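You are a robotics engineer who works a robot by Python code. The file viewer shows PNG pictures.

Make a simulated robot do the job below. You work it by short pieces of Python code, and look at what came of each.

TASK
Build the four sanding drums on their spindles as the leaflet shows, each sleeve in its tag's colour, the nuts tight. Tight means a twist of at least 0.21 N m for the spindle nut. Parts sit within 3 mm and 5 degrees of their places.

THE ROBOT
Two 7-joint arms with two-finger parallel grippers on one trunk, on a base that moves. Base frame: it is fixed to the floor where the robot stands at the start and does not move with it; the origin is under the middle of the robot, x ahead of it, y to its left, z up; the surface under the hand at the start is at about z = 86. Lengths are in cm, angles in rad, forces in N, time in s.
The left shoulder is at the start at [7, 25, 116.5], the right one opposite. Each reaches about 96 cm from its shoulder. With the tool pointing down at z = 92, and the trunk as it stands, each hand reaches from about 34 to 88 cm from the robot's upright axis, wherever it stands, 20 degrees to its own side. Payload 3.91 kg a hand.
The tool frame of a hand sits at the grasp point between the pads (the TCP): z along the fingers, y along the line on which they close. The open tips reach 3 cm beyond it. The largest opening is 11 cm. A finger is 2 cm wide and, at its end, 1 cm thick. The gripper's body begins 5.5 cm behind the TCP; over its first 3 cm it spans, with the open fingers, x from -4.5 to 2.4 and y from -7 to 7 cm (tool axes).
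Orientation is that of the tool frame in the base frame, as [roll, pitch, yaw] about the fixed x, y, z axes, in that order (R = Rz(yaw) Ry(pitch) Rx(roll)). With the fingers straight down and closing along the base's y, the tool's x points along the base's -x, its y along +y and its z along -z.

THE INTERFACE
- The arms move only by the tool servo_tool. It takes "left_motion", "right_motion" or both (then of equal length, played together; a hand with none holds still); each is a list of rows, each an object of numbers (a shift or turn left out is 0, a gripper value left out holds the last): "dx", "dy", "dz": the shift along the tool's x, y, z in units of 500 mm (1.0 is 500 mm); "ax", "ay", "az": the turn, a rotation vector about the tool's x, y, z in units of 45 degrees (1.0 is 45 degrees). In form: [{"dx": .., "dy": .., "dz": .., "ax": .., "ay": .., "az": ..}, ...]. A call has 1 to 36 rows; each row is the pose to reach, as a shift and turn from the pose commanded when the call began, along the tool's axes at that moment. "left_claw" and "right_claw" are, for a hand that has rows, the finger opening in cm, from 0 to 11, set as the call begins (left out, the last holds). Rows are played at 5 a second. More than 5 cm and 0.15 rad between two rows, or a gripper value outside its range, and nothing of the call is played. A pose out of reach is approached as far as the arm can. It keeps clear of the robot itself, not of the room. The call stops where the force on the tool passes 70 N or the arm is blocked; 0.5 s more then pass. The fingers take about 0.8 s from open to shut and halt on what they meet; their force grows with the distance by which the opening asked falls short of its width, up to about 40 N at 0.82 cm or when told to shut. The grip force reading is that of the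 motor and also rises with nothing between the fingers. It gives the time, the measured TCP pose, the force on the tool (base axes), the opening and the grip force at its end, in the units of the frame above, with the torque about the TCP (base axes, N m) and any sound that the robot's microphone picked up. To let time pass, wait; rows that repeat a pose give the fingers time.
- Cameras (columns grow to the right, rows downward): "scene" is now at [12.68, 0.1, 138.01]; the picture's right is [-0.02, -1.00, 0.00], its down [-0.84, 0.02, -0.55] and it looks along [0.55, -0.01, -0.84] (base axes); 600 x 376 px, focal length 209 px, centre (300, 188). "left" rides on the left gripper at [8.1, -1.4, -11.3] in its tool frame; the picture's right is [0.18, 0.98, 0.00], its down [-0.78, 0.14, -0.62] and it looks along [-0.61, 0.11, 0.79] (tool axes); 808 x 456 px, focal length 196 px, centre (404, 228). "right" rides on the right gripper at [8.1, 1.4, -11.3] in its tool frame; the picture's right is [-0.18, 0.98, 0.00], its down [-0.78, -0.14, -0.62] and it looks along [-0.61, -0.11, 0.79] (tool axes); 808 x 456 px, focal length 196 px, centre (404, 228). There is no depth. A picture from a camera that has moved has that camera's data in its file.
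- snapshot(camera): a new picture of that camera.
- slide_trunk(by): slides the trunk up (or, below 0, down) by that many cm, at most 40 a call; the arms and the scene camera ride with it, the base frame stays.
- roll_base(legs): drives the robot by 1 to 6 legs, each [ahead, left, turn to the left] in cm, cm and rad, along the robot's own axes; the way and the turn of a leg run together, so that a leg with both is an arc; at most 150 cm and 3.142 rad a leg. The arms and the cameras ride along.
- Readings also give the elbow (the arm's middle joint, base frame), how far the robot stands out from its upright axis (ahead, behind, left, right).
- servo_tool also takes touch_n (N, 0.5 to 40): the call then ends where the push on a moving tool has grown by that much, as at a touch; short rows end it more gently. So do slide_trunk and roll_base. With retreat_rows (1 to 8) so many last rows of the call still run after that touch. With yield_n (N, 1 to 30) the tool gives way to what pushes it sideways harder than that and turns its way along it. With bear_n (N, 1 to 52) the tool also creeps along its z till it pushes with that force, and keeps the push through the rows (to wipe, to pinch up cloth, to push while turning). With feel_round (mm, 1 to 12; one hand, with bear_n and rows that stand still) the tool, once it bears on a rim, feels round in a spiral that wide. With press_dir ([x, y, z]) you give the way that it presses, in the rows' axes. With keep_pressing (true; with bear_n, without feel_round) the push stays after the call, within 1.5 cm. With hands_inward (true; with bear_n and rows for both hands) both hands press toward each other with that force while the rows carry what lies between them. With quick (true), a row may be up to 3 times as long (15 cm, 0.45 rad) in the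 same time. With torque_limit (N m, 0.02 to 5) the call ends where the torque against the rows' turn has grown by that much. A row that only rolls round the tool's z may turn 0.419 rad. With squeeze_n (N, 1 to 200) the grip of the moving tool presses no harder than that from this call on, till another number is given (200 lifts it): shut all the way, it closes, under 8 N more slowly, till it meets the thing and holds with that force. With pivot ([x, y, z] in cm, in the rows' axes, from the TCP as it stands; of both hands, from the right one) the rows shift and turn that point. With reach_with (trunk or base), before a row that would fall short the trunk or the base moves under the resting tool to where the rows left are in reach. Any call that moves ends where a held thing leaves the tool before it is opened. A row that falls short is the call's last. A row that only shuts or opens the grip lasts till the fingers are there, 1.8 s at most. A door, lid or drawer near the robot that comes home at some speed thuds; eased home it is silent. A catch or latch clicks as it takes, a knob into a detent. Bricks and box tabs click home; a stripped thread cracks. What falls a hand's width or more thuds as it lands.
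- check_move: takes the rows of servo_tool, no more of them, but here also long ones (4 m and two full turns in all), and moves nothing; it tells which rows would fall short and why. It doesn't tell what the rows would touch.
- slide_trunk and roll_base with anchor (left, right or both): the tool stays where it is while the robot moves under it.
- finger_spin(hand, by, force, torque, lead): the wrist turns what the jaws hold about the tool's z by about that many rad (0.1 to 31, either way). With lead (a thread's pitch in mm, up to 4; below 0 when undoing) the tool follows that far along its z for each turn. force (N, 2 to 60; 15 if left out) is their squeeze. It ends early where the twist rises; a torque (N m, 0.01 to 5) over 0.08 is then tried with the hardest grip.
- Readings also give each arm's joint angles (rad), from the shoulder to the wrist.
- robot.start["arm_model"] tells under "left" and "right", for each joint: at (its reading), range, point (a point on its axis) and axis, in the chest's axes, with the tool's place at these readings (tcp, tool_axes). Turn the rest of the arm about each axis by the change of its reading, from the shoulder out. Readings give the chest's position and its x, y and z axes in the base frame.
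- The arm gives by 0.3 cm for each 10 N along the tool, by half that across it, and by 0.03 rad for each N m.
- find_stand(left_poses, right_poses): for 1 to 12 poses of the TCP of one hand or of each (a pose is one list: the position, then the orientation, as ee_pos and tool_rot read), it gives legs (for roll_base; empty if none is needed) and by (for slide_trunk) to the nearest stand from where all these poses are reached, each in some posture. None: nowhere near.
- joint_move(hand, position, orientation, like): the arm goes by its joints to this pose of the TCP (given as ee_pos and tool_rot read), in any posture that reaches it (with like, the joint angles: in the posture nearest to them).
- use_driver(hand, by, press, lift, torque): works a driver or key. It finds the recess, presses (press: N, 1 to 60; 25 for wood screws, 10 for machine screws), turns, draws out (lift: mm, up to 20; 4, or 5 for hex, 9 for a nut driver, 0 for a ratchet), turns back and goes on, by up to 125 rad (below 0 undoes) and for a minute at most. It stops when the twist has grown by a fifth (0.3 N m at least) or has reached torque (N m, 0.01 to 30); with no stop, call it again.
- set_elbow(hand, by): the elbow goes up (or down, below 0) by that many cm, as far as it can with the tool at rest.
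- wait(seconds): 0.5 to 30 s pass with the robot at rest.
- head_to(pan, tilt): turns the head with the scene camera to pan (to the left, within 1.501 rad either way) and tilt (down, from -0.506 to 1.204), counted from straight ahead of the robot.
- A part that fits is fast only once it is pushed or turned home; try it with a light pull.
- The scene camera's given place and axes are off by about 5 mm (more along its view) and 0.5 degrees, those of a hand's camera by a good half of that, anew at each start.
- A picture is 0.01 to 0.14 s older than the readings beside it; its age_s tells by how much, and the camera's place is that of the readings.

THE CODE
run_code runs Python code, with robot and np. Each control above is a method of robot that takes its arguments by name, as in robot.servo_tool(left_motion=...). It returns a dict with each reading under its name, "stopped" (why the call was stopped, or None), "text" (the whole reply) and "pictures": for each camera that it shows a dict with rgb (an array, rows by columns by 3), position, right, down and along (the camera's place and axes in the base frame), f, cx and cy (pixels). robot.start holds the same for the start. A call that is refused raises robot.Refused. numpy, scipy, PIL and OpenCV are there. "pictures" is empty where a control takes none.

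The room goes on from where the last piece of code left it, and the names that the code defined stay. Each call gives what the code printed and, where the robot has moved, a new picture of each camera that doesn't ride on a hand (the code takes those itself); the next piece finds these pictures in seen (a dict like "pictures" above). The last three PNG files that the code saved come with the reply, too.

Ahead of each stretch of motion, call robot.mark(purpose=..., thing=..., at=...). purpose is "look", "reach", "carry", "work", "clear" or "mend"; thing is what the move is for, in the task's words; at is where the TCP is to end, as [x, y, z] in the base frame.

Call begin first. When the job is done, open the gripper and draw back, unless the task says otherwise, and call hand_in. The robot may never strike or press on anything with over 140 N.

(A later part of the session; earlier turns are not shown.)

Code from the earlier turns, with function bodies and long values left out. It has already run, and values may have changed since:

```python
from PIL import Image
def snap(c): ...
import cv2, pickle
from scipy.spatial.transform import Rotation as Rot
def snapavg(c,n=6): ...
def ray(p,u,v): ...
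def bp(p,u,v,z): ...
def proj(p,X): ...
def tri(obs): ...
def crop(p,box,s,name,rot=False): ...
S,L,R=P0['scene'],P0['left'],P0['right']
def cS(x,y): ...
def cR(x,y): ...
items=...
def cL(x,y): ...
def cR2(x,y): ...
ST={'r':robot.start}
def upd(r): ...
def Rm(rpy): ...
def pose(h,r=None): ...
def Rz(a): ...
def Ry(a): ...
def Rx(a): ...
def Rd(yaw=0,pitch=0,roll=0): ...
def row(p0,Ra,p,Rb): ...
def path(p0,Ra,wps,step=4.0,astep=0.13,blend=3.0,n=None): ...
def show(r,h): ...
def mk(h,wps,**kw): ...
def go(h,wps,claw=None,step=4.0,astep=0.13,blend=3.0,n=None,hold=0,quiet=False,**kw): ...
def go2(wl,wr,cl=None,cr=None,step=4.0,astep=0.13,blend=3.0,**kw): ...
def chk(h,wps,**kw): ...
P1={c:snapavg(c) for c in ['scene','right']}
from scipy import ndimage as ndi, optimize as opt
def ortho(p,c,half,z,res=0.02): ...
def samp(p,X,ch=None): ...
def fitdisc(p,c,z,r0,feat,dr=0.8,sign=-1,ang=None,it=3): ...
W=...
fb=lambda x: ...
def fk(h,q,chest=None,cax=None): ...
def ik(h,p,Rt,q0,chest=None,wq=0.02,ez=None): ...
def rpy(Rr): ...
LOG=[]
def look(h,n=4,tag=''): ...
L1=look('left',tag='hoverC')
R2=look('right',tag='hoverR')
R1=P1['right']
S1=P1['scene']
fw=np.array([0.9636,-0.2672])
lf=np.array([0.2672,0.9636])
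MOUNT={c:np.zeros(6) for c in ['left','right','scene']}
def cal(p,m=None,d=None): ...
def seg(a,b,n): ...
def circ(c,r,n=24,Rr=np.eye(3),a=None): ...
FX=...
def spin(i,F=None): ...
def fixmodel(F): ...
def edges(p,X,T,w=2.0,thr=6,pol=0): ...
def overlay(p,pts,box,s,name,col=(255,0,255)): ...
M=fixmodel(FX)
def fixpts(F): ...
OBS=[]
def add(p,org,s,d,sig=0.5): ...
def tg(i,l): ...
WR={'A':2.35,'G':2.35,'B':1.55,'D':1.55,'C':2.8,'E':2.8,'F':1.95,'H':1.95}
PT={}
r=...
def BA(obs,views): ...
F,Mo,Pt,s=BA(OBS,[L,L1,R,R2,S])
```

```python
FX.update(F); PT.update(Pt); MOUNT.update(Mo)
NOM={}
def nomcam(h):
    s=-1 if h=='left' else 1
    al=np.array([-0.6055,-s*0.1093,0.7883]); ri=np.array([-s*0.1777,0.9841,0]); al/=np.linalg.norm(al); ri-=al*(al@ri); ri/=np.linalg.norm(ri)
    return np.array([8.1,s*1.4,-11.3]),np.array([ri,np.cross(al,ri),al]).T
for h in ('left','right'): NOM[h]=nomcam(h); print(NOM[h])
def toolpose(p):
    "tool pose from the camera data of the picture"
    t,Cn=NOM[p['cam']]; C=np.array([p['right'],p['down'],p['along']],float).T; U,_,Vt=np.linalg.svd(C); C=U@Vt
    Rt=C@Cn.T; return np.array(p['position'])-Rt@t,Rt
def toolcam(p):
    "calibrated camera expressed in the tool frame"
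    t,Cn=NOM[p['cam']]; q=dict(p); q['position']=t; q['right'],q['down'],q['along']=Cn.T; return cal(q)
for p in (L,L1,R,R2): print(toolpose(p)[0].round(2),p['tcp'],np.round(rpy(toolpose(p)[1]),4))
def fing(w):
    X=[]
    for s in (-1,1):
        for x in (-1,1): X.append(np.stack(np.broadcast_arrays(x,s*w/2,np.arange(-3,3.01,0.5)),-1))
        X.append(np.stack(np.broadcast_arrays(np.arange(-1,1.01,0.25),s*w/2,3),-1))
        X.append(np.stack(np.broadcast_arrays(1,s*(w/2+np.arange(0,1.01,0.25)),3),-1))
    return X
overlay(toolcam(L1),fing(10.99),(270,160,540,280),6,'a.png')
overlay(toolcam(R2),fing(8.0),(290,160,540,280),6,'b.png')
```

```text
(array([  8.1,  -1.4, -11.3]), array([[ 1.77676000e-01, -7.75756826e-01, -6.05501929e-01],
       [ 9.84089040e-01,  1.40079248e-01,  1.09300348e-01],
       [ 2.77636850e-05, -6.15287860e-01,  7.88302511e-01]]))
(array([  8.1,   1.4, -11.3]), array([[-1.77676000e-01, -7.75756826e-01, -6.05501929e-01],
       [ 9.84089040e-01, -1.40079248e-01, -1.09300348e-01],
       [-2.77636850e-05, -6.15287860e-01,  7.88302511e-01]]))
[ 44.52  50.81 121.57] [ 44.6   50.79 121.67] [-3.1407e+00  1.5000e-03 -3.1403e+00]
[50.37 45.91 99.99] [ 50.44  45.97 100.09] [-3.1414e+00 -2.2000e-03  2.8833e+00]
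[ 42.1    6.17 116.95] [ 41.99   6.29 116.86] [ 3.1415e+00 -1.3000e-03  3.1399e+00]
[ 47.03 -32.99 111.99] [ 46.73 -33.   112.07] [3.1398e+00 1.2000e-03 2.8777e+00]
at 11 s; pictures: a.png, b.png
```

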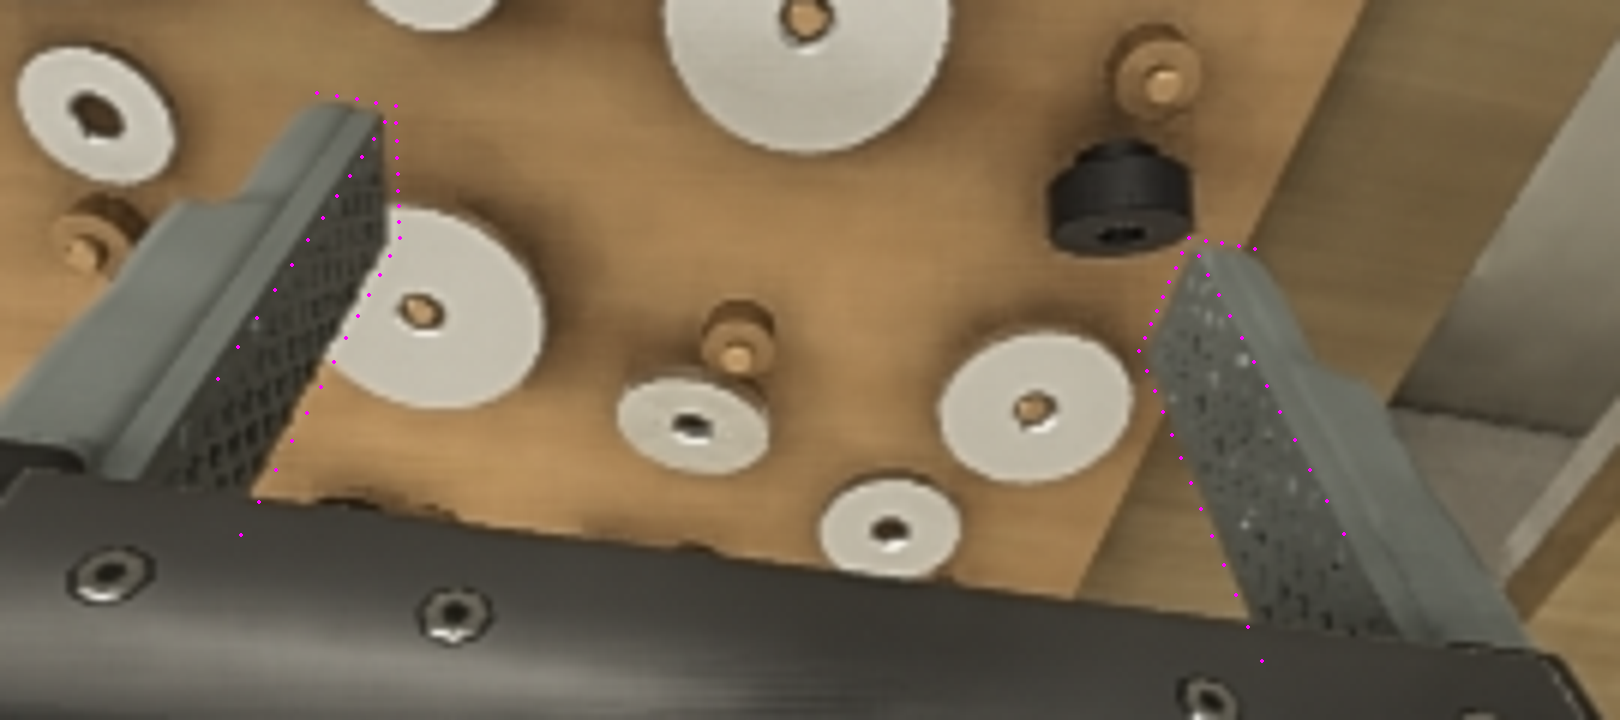

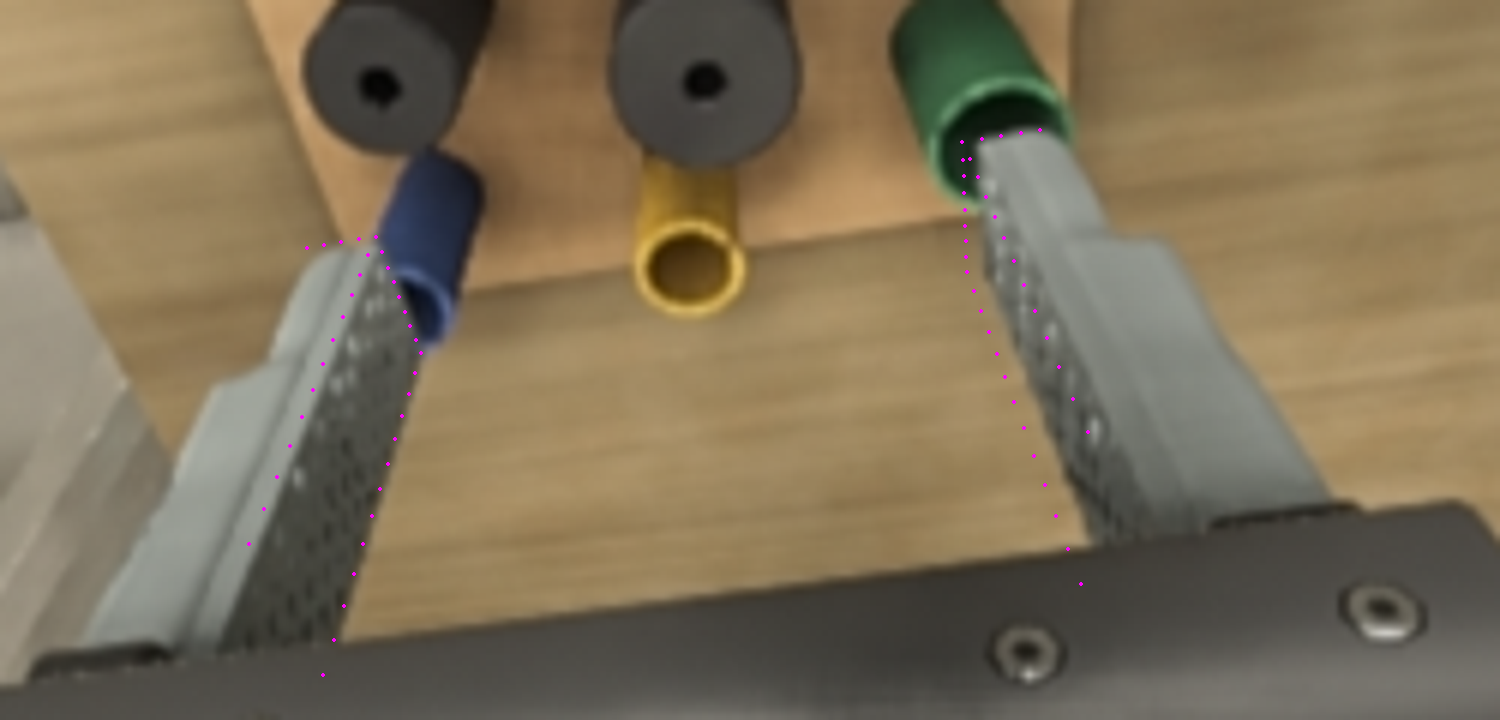

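```python
crop(L1,(275,235,365,280),14,'a.png'); crop(L1,(455,255,545,300),14,'b.png')
ims=[np.array(Image.open(n)) for n in ('a.png','b.png')]
crop(R2,(270,265,360,310),14,'a.png'); crop(R2,(445,245,535,290),14,'b.png')
ims+=[np.array(Image.open(n)) for n in ('a.png','b.png')]
Image.fromarray(np.vstack(ims[:2])).save('a.png'); Image.fromarray(np.vstack(ims[2:])).save('b.png')
```

```text
at 11 s; pictures: a.png, b.png
```

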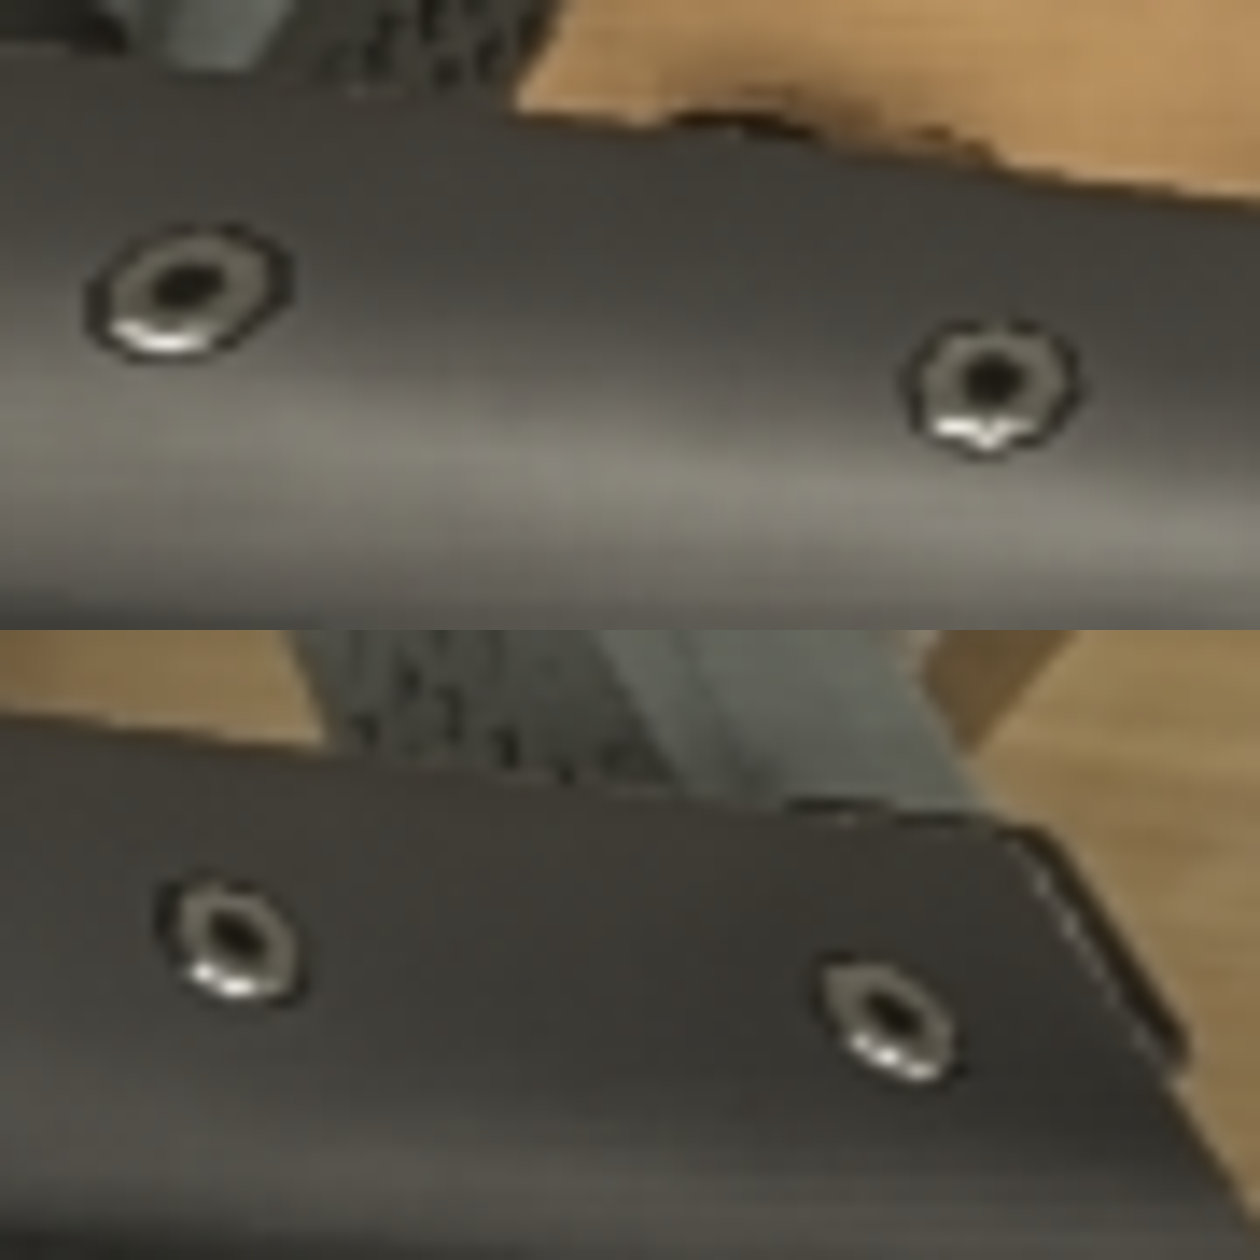

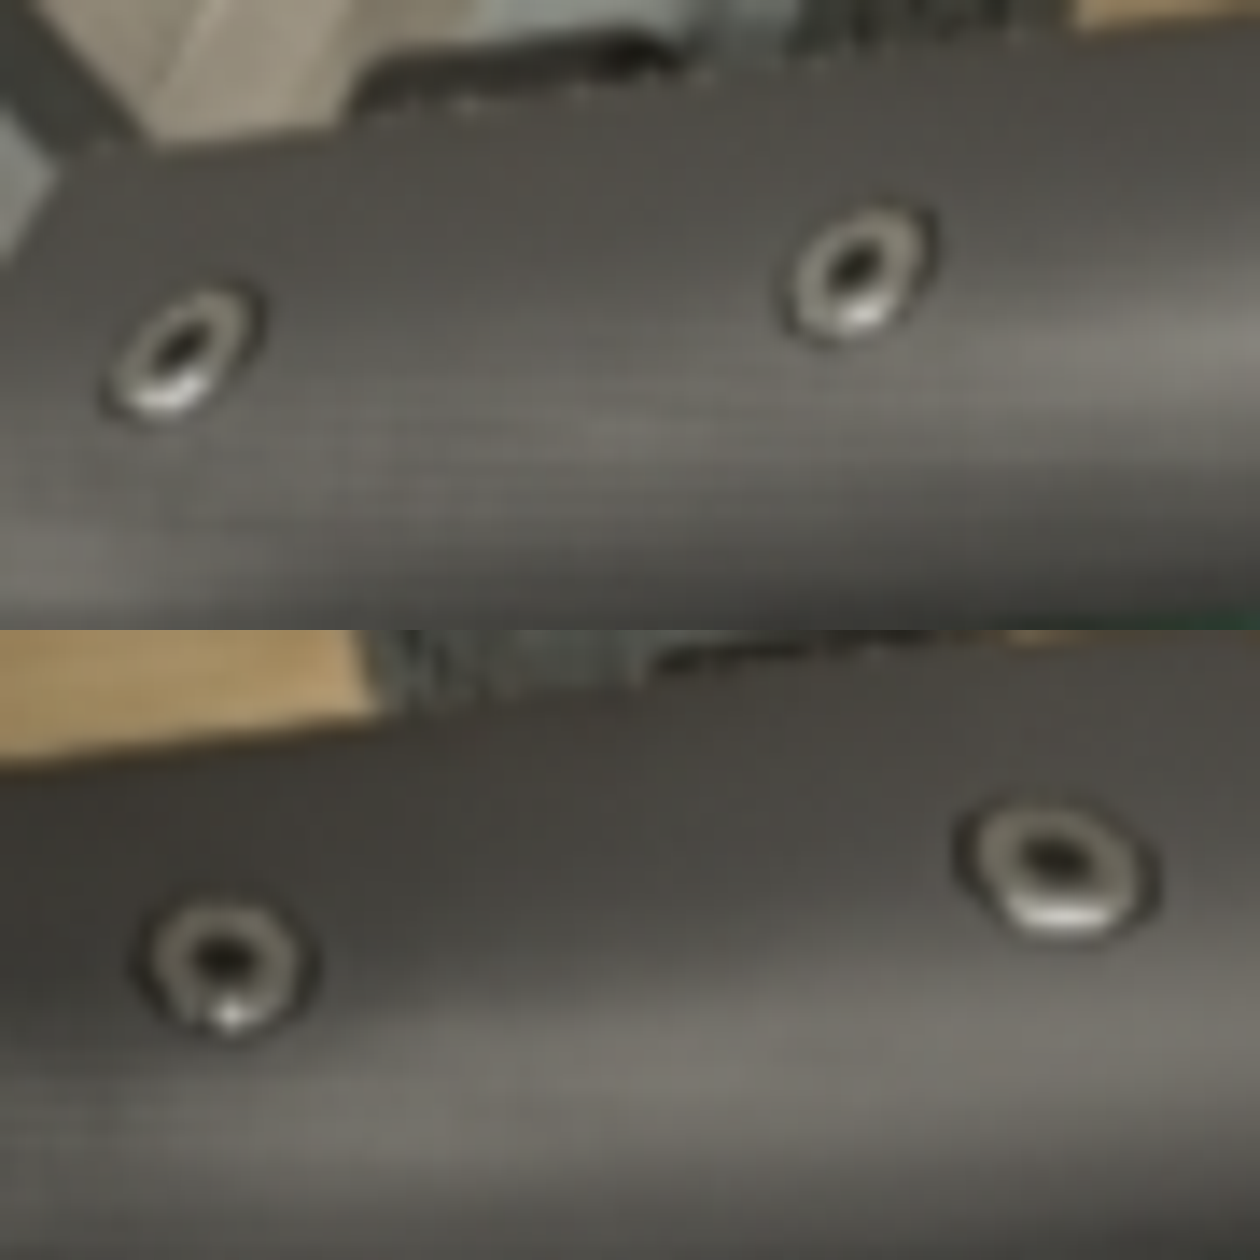

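```python
TOBS=[]
def addt(h,org,s,d,sig):
    for k,(x,y) in d.items(): TOBS.append((h,k,org[0]+x/s,org[1]+y/s,sig))
addt('left',(275,235),14,{('s',-2):(187,287),('s',-1):(994,380)},0.2)
addt('left',(455,255),14,{('s',1):(236,936-630),('s',2):(892,1014-630)},0.2)
addt('right',(270,265),14,{('s',-2):(181,347),('s',-1):(855,267)},0.2)
addt('right',(445,245),14,{('s',1):(224,961-630),('s',2):(1054,860-630)},0.2)
addt('left',(270,160),6,{('f',1,-5.495):(386,116),('f',-1,-5.495):(389,243),('f',1,5.495):(1197,247),('f',-1,5.495):(1143,355)},0.6)
addt('right',(290,160),6,{('f',1,-4.0):(376,243),('f',-1,-4.0):(422,350),('f',1,4.0):(978,141),('f',-1,4.0):(985,265)},0.6)
TG=np.array([2.4,-6.3,2.7,5.0,1.0,3.0,0.0])   # screw x,z,y1,y2; finger half width, tip z, pad recess
def tpt(k,g):
    if k[0]=='s': return np.array([g[0],np.sign(k[1])*g[1+abs(k[1])],g[1]])
    return np.array([k[1]*g[4],k[2]+np.sign(k[2])*g[6],g[5]])
def tcam(h,m):
    t,Cn=NOM[h]; q=dict(cam=h,f=195.7,cx=404.,cy=228.,position=t); q['right'],q['down'],q['along']=Cn.T; return cal(q,m)
EOBS=[]   # (view, key, idx, uv, n)
def BA2(obs,views,eobs=(),verbose=True):
    fk_=list(FX); pk=list(PT); cams=['left','right','scene']; F0=np.array([FX[k] for k in fk_])
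    x0=np.r_[F0,np.concatenate([MOUNT[c] for c in cams]),TG,np.concatenate([PT[k] for k in pk]),np.concatenate([p.get('d',np.zeros(6)) for p in views])]
    def un(x):
        F=dict(zip(fk_,x)); i=len(fk_); Mo={c:x[i+6*j:i+6*j+6] for j,c in enumerate(cams)}; i+=18; g=x[i:i+7]; i+=7
        Pt={k:x[i+3*j:i+3*j+3] for j,k in enumerate(pk)}; i+=3*len(pk); return F,Mo,g,Pt,x[i:].reshape(-1,6)
    def f(x):
        F,Mo,g,Pt,D=un(x); A={**fixpts(F),**Pt}; Q={id(p):cal(p,Mo[p['cam']],D[j]) for j,p in enumerate(views)}
        e=[(proj(Q[id(p)],A[k])-[u,v])/s for p,k,u,v,s in obs]
        if eobs:
            M=fixmodel(F)
            e+=[((proj(Q[id(p)],M[k][0][ix])-uv)*n).sum(1)/0.5 for p,k,ix,uv,n in eobs]
        TC={h:tcam(h,Mo[h]) for h in ('left','right')}
        e+=[(proj(TC[h],tpt(k,g))-[u,v])/s for h,k,u,v,s in TOBS]
        e.append((g[4:]-[1,3,0])/[0.1,0.05,0.05]); e.append((x[:len(fk_)]-F0)/1.0)
        e+=[Mo[c]/np.array([.2,.2,.2,.004,.004,.004])/(2.5 if c=='scene' else 1) for c in cams]
        e.append((D/np.array([.03,.03,.03,.0007,.0007,.0007])).ravel())
        return np.concatenate(e)
    s=opt.least_squares(f,x0,loss='soft_l1',x_scale='jac',max_nfev=25); F,Mo,g,Pt,D=un(s.x)
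    sd=np.sqrt(np.diag(np.linalg.inv(s.jac.T@s.jac)))
    FX.update({k:float(v) for k,v in F.items()}); PT.update(Pt); MOUNT.update(Mo); TG[:]=g
    for p,d in zip(views,D): p['d']=d
    if verbose:
        print('rms',np.sqrt(np.mean(s.fun**2))); print({k:round(float(v),2) for k,v in F.items()}); print('sd',sd[:4].round(3),'g',g.round(2))
        for j,c in enumerate(cams): print(c,Mo[c].round(4),sd[len(fk_)+6*j:len(fk_)+6*j+6].round(4))
        print(D.round(4))
    return s
np.set_printoptions(suppress=True,linewidth=160)
s=BA2(OBS,[L,L1,R,R2,S])
for k,v in PT.items(): print(k,v.round(2))
for h,k,u,v,_ in TOBS: print(h,k,(proj(tcam(h,MOUNT[h]),tpt(k,TG))-[u,v]).round(1))
print([spin(i).round(2) for i in range(4)])
```

```text
rms 0.5576147198724455
{'x': 48.65, 'y': 3.09, 'z': 87.32, 'yaw': -15.54, 's': 9.18, 'tl': 3.4, 't0': -5.91, 't1': -3.53, 'pl': 18.95, 'p0': -6.34, 'p1': 4.41, 'ch': 1.17, 'cr': 0.95, 'th': 11.6, 'tr': 0.42}
sd [0.086 0.051 0.144 0.079] g [ 2.25 -6.31  2.54  4.63  0.95  2.99  0.06]
left [ 0.0162 -0.0044 -0.1138 -0.0014  0.0042  0.0005] [0.0284 0.0489 0.1403 0.0017 0.0013 0.0008]
right [ 0.0326 -0.1824  0.1212  0.0022  0.0031  0.0007] [0.0308 0.0495 0.1387 0.0019 0.0016 0.001 ]
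scene [ 0.2179  0.2462  1.1793 -0.0054 -0.0017 -0.0017] [0.1462 0.233  0.1572 0.0042 0.0022 0.0014]
[[-0.012   0.0005 -0.0041  0.0001 -0.0001 -0.0004]
 [ 0.0052  0.0277  0.0028 -0.0005  0.0002  0.0001]
 [ 0.0239 -0.0024 -0.0011  0.0002  0.0003 -0.0003]
 [-0.0219 -0.0205  0.0009  0.0001 -0.0002 -0.0003]
 [ 0.0007  0.0008  0.0017 -0.     -0.     -0.    ]]
wA [46.36 31.76 88.45]
wB [48.44 39.   88.48]
wC [50.35 46.16 88.54]
wD [51.64 30.66 87.48]
wE [56.54 36.67 88.47]
wG [60.53 51.08 88.54]
wH [65.41 47.38 87.52]
green_s [ 55.43 -27.66  94.29]
yellow_s [ 55.25 -36.58  94.32]
drum_big [ 50.36 -33.9   94.47]
drum_41 [ 46.97 -41.44  94.43]
drum_small [ 48.77 -26.05  94.45]
red_s [ 40.19 -23.5   94.53]
red_b [ 41.35 -31.52  94.53]
yellow_b [ 39.1  -39.45  94.41]
blue_b [ 32.42 -21.99  94.62]
drum33 [ 29.2  -29.34  94.52]
green_b [ 26.91 -37.5   94.41]
left ('s', -2) [ 0.  -0.1]
left ('s', -1) [0. 0.]
left ('s', 1) [0.1 0.1]
left ('s', 2) [-0.1  0. ]
right ('s', -2) [-0.1 -0.2]
right ('s', -1) [ 0.1 -0.2]
right ('s', 1) [0. 0.]
right ('s', 2) [0.  0.3]
left ('f', 1, -5.495) [-0.2 -0.7]
left ('f', -1, -5.495) [ 0.1 -0.8]
left ('f', 1, 5.495) [-0.4 -0.4]
left ('f', -1, 5.495) [ 0.6 -0.3]
right ('f', 1, -4.0) [ 0.3 -0. ]
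right ('f', -1, -4.0) [-0.1  0.8]
right ('f', 1, 4.0) [-0.   0.7]
right ('f', -1, 4.0) [-0.6  0.8]
[array([52.34, 16.36, 87.32]), array([49.88,  7.52, 87.32]), array([47.42, -1.33, 87.32]), array([ 44.96, -10.18,  87.32])]
at 11 s; pictures: none, as the robot has not moved
```

```python
CP={}
def sync(h):
    p=snap(h); p['cam']=h; CP[h]=toolpose(p); return CP[h]
def rpose(h,r=None):
    r=r or ST['r']; return np.array(r[h+'_ee_pos'],float),Rm(r[h+'_tool_rot'])
def pose(h,r=None):
    if r is not None: return rpose(h,r)
    return sync(h)
def show(r,h):
    for k in ([h] if isinstance(h,str) else h):
        p,Rr=sync(k)
        print(k,'t',r['time'],'cam',p.round(2),'z-ax',Rr[:,2].round(3),'read',r[k+'_ee_pos'],'F',r[k+'_contact_force'],'T',r[k+'_torque'],'w',r[k+'_grip_width'],'gf',r[k+'_gripper_force'],'stop',r['stopped'])
        ex=[l for l in r['text'].split('\n') if not l.startswith(('left_','right_','time','trunk','robot x','stands','chest','head'))]
        if ex: print('   ',ex)
def look(h,n=4,tag=''):
    p=snapavg(h,n); p['cam']=h
    if h!='scene': p['tcp'],p['R']=toolpose(p); p['w']=ST['r'][h+'_grip_width']
    p['tag']=tag; LOG.append(p); return p
ZERO=dict(dx=0,dy=0,dz=0,ax=0,ay=0,az=0)
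def grip(h,w,n=1,**kw):
    r=upd(robot.servo_tool(**{h+'_motion':[ZERO]*n,h+'_claw':w},**kw)); show(r,h); return r
robot.mark(purpose='reach',thing='bottom washer 56 mm',at=[50.35,46.16,90.75])
r=go('left',[((50.35,46.16,90.75),Rd(-15.5))],claw=7.0,step=2.0)
L2=look('left',tag='atC')
q=cal(L2); print(fitdisc(q,(50.35,46.16),88.5,2.8,fb,dr=0.5))
crop(L2,(290,120,520,290),6,'a.png')
```

```text
left t 13.1 cam [50.44 46.19 90.68] z-ax [-0.    -0.002 -1.   ] read [50.44, 46.19, 90.66] F [0.7, 0.0, 0.0] T [-0.01, -0.02, -0.02] w 6.99 gf 0.1 stop None
    ["left joints allow a turn about the tool's z of: [3.142, -2.793]"]
(array([50.35396219, 46.14875036]), np.float64(2.7941772840862105), np.float64(0.008903011871884026))
at 13 s; pictures: scene, a.png
```

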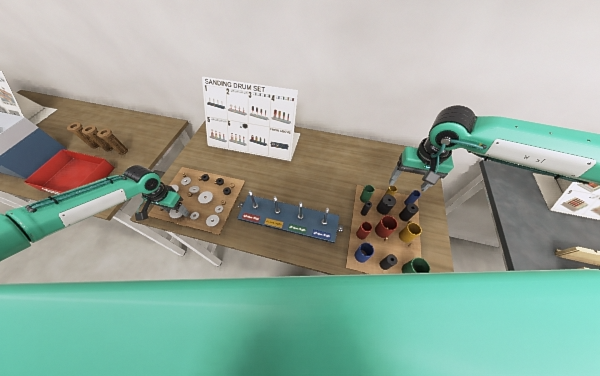

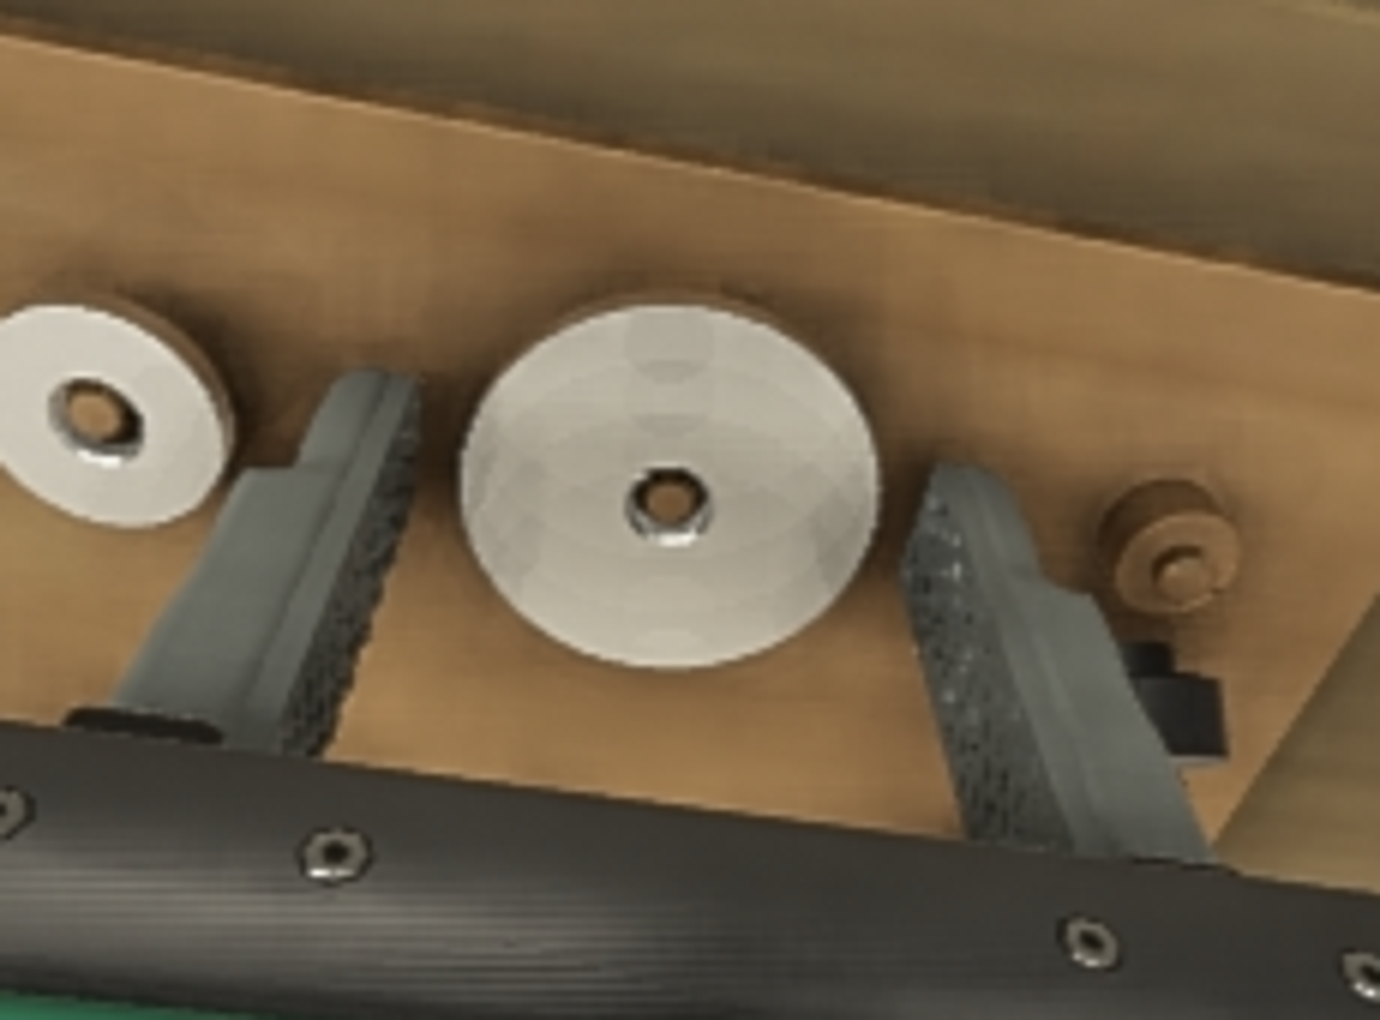

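```python
r=grip('left',0,squeeze_n=30)
assert 5.0<r['left_grip_width']<5.8
sp=spin(0)
robot.mark(purpose='carry',thing='bottom washer 56 mm onto the red spindle',at=[sp[0],sp[1],94.5])
p,_=pose('left')
r=go('left',[((p[0],p[1],96),Rd(-15.5)),((51.6,28,104),Rd(-15.5)),((sp[0],sp[1],103.0),Rd(-15.5))],step=3.5,blend=2.5)
L3=look('left',tag='C over s0')
crop(L3,(0,0,808,456),2,'a.png')
M=fixmodel(FX)
overlay(cal(L3),[v[0] for v in M.values()],(150,60,520,290),4,'b.png')
```

```text
left t 14.0 cam [50.32 46.3  90.71] z-ax [ 0.006 -0.003 -1.   ] read [50.41, 46.38, 90.68] F [0.5, -0.5, 0.2] T [0.0, 0.0, -0.03] w 5.47 gf 26.9 stop None
    ["left joints allow a turn about the tool's z of: [3.142, -2.793]"]
left t 17.8 cam [ 52.71  16.26 102.87] z-ax [-0.004  0.007 -1.   ] read [52.67, 16.3, 102.93] F [-0.2, 0.4, 0.0] T [0.01, 0.0, -0.01] w 5.47 gf 26.9 stop None
    ["left joints allow a turn about the tool's z of: [3.84, -2.443]"]
at 18 s; pictures: scene, a.png, b.png
```

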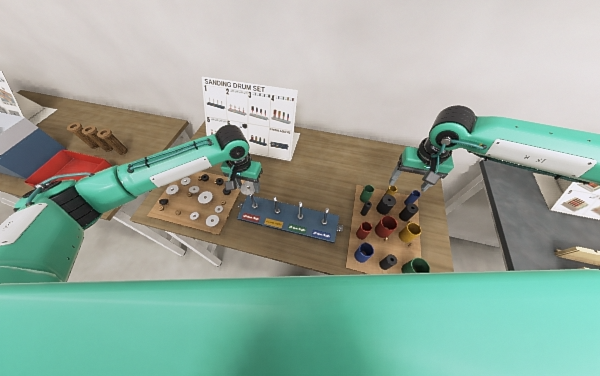

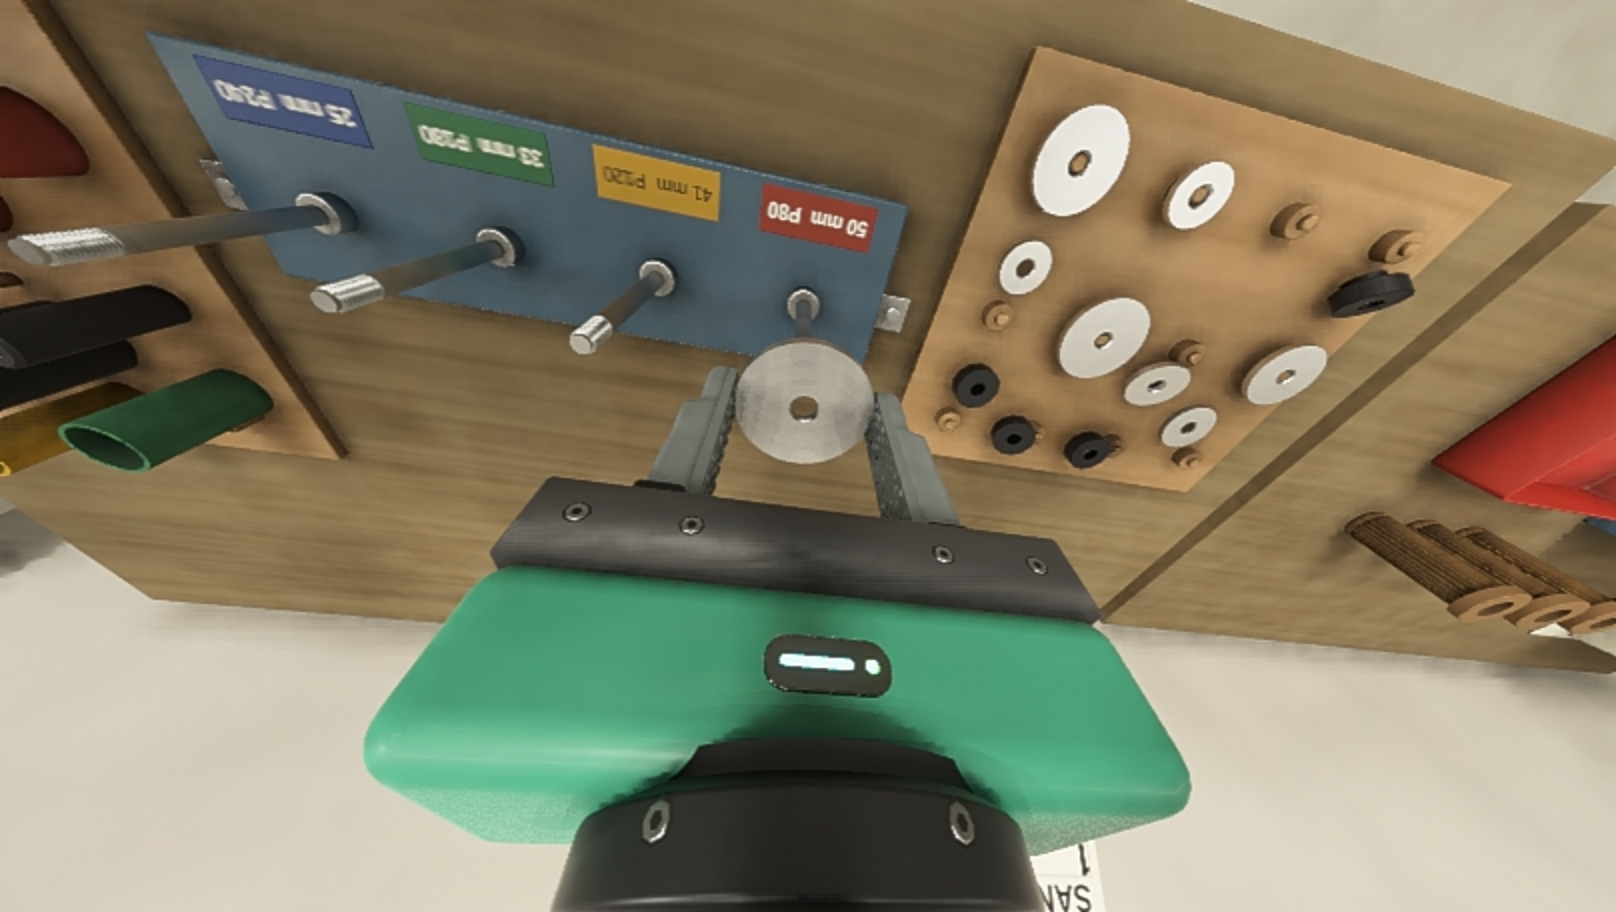

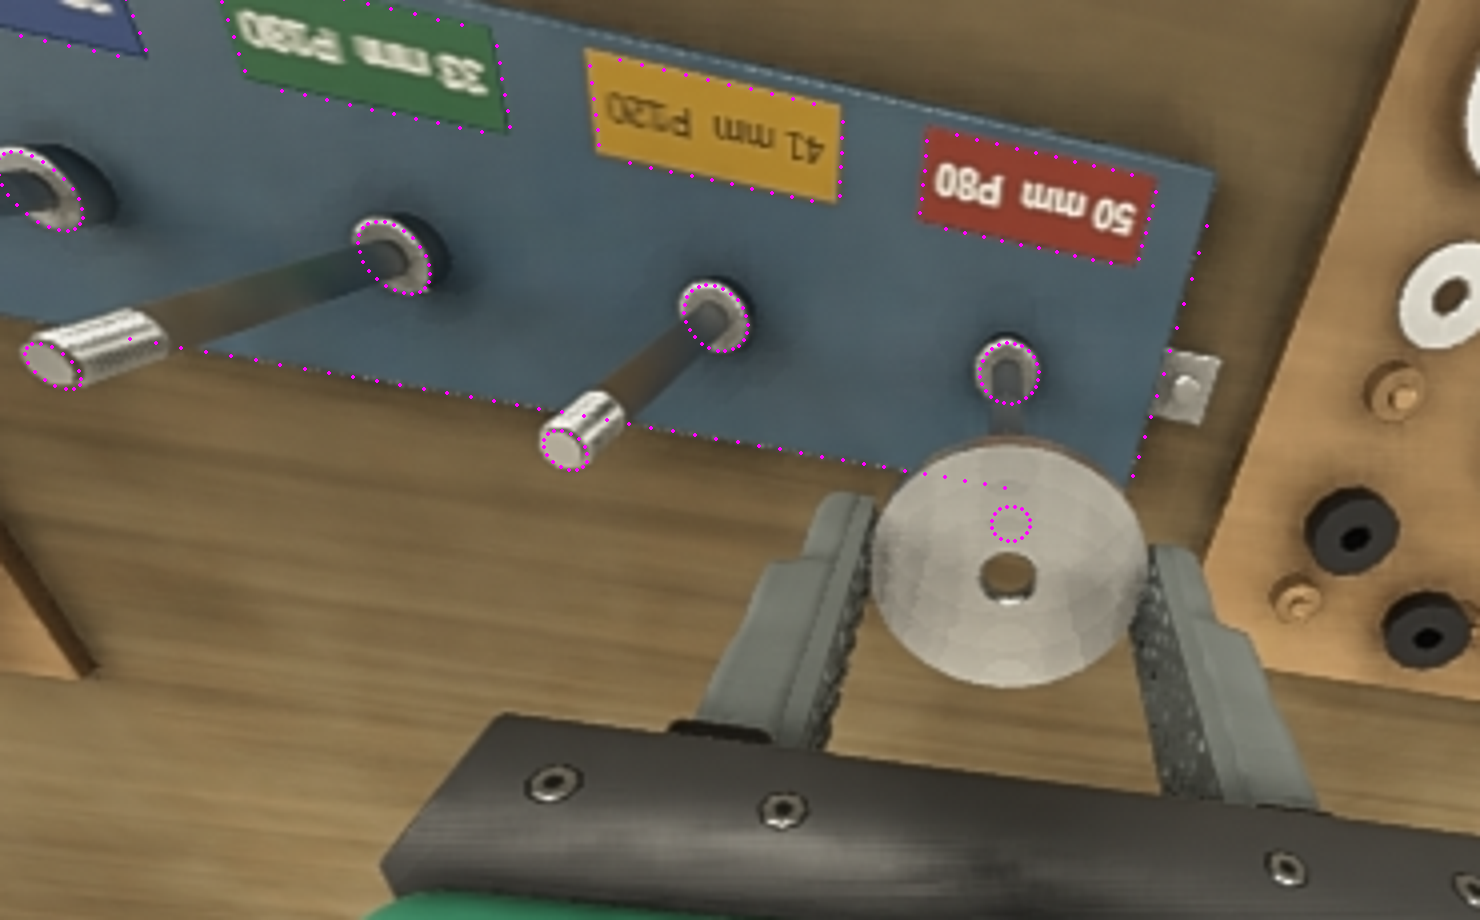

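```python
def visible(p,X,held=None):
    "mask of points not hidden by the own gripper or the held part (r, z0, z1 in tool frame)"
    ok=np.ones(len(X),bool)
    if p['cam']=='scene': return ok
    t,Rt=p['tcp'],p['R']; o=NOM[p['cam']][0]; Y=(X-t)@Rt; w=p.get('w',11)
    for z in np.arange(-7,3.3,0.25):
        s=(z-o[2])/(Y[:,2]-o[2]); Q=o+(Y-o)*s[:,None]; act=(s>0)&(s<1)
        if z<-5.2: ok&=~(act&(Q[:,0]<2.9)&(np.abs(Q[:,1])<8))
        ok&=~(act&(np.abs(Q[:,0])<1.4)&(np.abs(Q[:,1])>w/2-0.3)&(np.abs(Q[:,1])<w/2+2.2))
    if held:
        for z in np.arange(held[1],held[2]+.2,0.2):
            s=(z-o[2])/(Y[:,2]-o[2]); Q=o+(Y-o)*s[:,None]; ok&=~((s>0)&(s<1)&(np.hypot(Q[:,0],Q[:,1])<held[0]+0.4))
    return ok
STACK={i:[(0.5,1.3,11.3)] for i in range(4)}   # (radius, h0, h1) above the plate
def unhidden(p,X,key=''):
    ok=np.ones(len(X),bool); o=np.array(p['position'])
    for i,l in STACK.items():
        c=spin(i)
        for r,h0,h1 in l:
            for h in np.arange(h0,h1+.01,0.25):
                s=(c[2]+h-o[2])/(X[:,2]-o[2]); Q=o+(X-o)*s[:,None]
                ok&=~((s>0)&(s<0.999)&(np.linalg.norm(Q[:,:2]-c[:2],axis=1)<r+0.15))
    return ok
def fixedges(p,held=None,w=2.0,skip=()):
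    q=cal(p,d=p.get('d')); out=[]
    for k,(X,T) in fixmodel(FX).items():
        if k in skip: continue
        uv,n,ok=edges(q,X,T,w=w); ok&=visible(p,X,held)
        if not k.startswith('tip'): ok&=unhidden(q,X)
        if ok.sum()>2: out.append((p,k,np.where(ok)[0],uv[ok],n[ok]))
    return out
for p in (L,L1,R,R2):
    p['tcp'],p['R']=toolpose(p); p.setdefault('w',11)
L3['held']=(2.8,2.1,2.7)
for k in 'ABDEGH':
    for p in (L3,)+((L2,) if k in 'AB' else ()):
        q=cal(p); c=PT['w'+k]; cc,r,e=fitdisc(q,c,c[2],WR[k],fb,dr=0.4); u,v=proj(q,[*cc,c[2]]); OBS.append((p,'w'+k,u,v,0.25)); print(k,cc.round(2),round(2*r,2),round(e,3))
q=cal(L2); cc,r,e=fitdisc(q,PT['wC'],88.5,2.8,fb,dr=0.4); OBS.append((L2,'wC',*proj(q,[*cc,88.5]),0.25))
VIEWS=[L,L1,R,R2,S,L2,L3]
for it in range(2):
    EO=sum([fixedges(p,p.get('held'),w=2.0 if it==0 else 1.3) for p in (L,L1,R,R2,L3)],[])
    s=BA2(OBS,VIEWS,EO,verbose=it==1)
print([spin(i).round(2) for i in range(4)])
def fitring(q,c,Rr,r,w=3,free='xyz',pol=0,ang=None,iters=3,thr=6,mask=None):
    "fit a circle of known radius r (normal = Rr z); free: subset of x y z r a b (tilts)"
    v=dict(x=c[0],y=c[1],z=c[2],r=r,a=0.,b=0.)
    def mod(vals):
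        d=dict(v); d.update(zip(free,vals)); return circ((d['x'],d['y'],d['z']),d['r'],72,Rot.from_rotvec([d['a'],d['b'],0]).as_matrix()@Rr,ang)
    x=np.array([v[k] for k in free],float)
    for it in range(iters):
        X,T=mod(x); uv,n,ok=edges(q,X,T,w=max(1.3,w*0.6**it),pol=pol,thr=thr)
        if mask is not None: ok&=mask(X)
        s=opt.least_squares(lambda x:(((proj(q,mod(x)[0])-uv)*n).sum(1))[ok],x,loss='cauchy',f_scale=0.3); x=s.x
    v.update(zip(free,x)); v={k:round(float(a),3) for k,a in v.items()}; v['res']=round(float(np.median(np.abs(s.fun))),2); v['n']=int(ok.sum()); return v
tc=toolcam(L3)
print(fitring(tc,(0,0,2.2),np.eye(3),2.8,free='xyz'))
print(fitring(tc,(0,0,2.2),np.eye(3),2.8,free='xyzab'))
v=fitring(tc,(0,0,2.2),np.eye(3),2.8,free='xyz')
print(fitring(tc,(v['x'],v['y'],v['z']),np.eye(3),0.55,free='xyr',w=1.5))
overlay(tc,[circ((v['x'],v['y'],v['z']),2.8,48)[0],circ((v['x'],v['y'],v['z']+0.4),2.8,48)[0],circ((v['x'],v['y'],v['z']),0.55,16)[0]],(350,155,450,245),12,'a.png')
print(sync('right')[0])
```

```text
A [46.27 31.65] 4.74 0.009
A [46.36 31.75] 4.71 0.009
B [48.36 38.85] 3.14 0.01
B [48.44 39.  ] 3.11 0.009
D [51.54 30.53] 3.14 0.01
E [56.44 36.56] 5.63 0.011
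G [60.43 50.88] 4.7 0.019
H [65.27 47.19] 3.92 0.02
rms 0.7094968659881685
{'x': 48.72, 'y': 3.01, 'z': 87.28, 'yaw': -15.63, 's': 9.2, 'tl': 3.42, 't0': -5.99, 't1': -3.55, 'pl': 18.96, 'p0': -6.39, 'p1': 4.43, 'ch': 1.15, 'cr': 1.01, 'th': 11.63, 'tr': 0.41}
sd [0.076 0.033 0.127 0.047] g [ 2.28 -6.31  2.52  4.59  0.95  2.99  0.04]
left [ 0.0328 -0.0093 -0.0667 -0.0014  0.0034 -0.0001] [0.0211 0.0437 0.1303 0.0009 0.0007 0.0007]
right [ 0.0338 -0.1924  0.1696  0.0014  0.002   0.0015] [0.0232 0.0444 0.1289 0.0012 0.0009 0.0009]
scene [ 0.2667  0.2148  1.2221 -0.0059 -0.0013 -0.0018] [0.1381 0.2281 0.1499 0.004  0.002  0.0014]
[[-0.0017  0.0083 -0.0076  0.0004 -0.0003 -0.0004]
 [-0.0119  0.0106  0.0051 -0.0011  0.0003 -0.0001]
 [ 0.0127 -0.0142 -0.0018  0.0005  0.0002 -0.0009]
 [-0.0342 -0.0586  0.0082 -0.0001 -0.0003  0.    ]
 [ 0.0008  0.0007  0.0017 -0.     -0.     -0.    ]
 [-0.0062 -0.0024 -0.0005  0.     -0.0001  0.0001]
 [ 0.0321  0.1035 -0.0017 -0.0002  0.0001 -0.0001]]
[array([52.43, 16.29, 87.28]), array([49.95,  7.44, 87.28]), array([47.48, -1.42, 87.28]), array([ 45.  , -10.28,  87.28])]
{'x': -0.012, 'y': -0.0, 'z': 2.273, 'r': 2.8, 'a': 0.0, 'b': 0.0, 'res': 0.1, 'n': 71}
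{'x': -0.018, 'y': 0.001, 'z': 2.285, 'r': 2.8, 'a': -0.003, 'b': -0.004, 'res': 0.1, 'n': 71}
{'x': 0.015, 'y': -0.013, 'z': 2.273, 'r': 0.588, 'a': 0.0, 'b': 0.0, 'res': 0.11, 'n': 72}
[ 46.91782549 -33.00614127 111.83314443]
at 18 s; pictures: a.png
```

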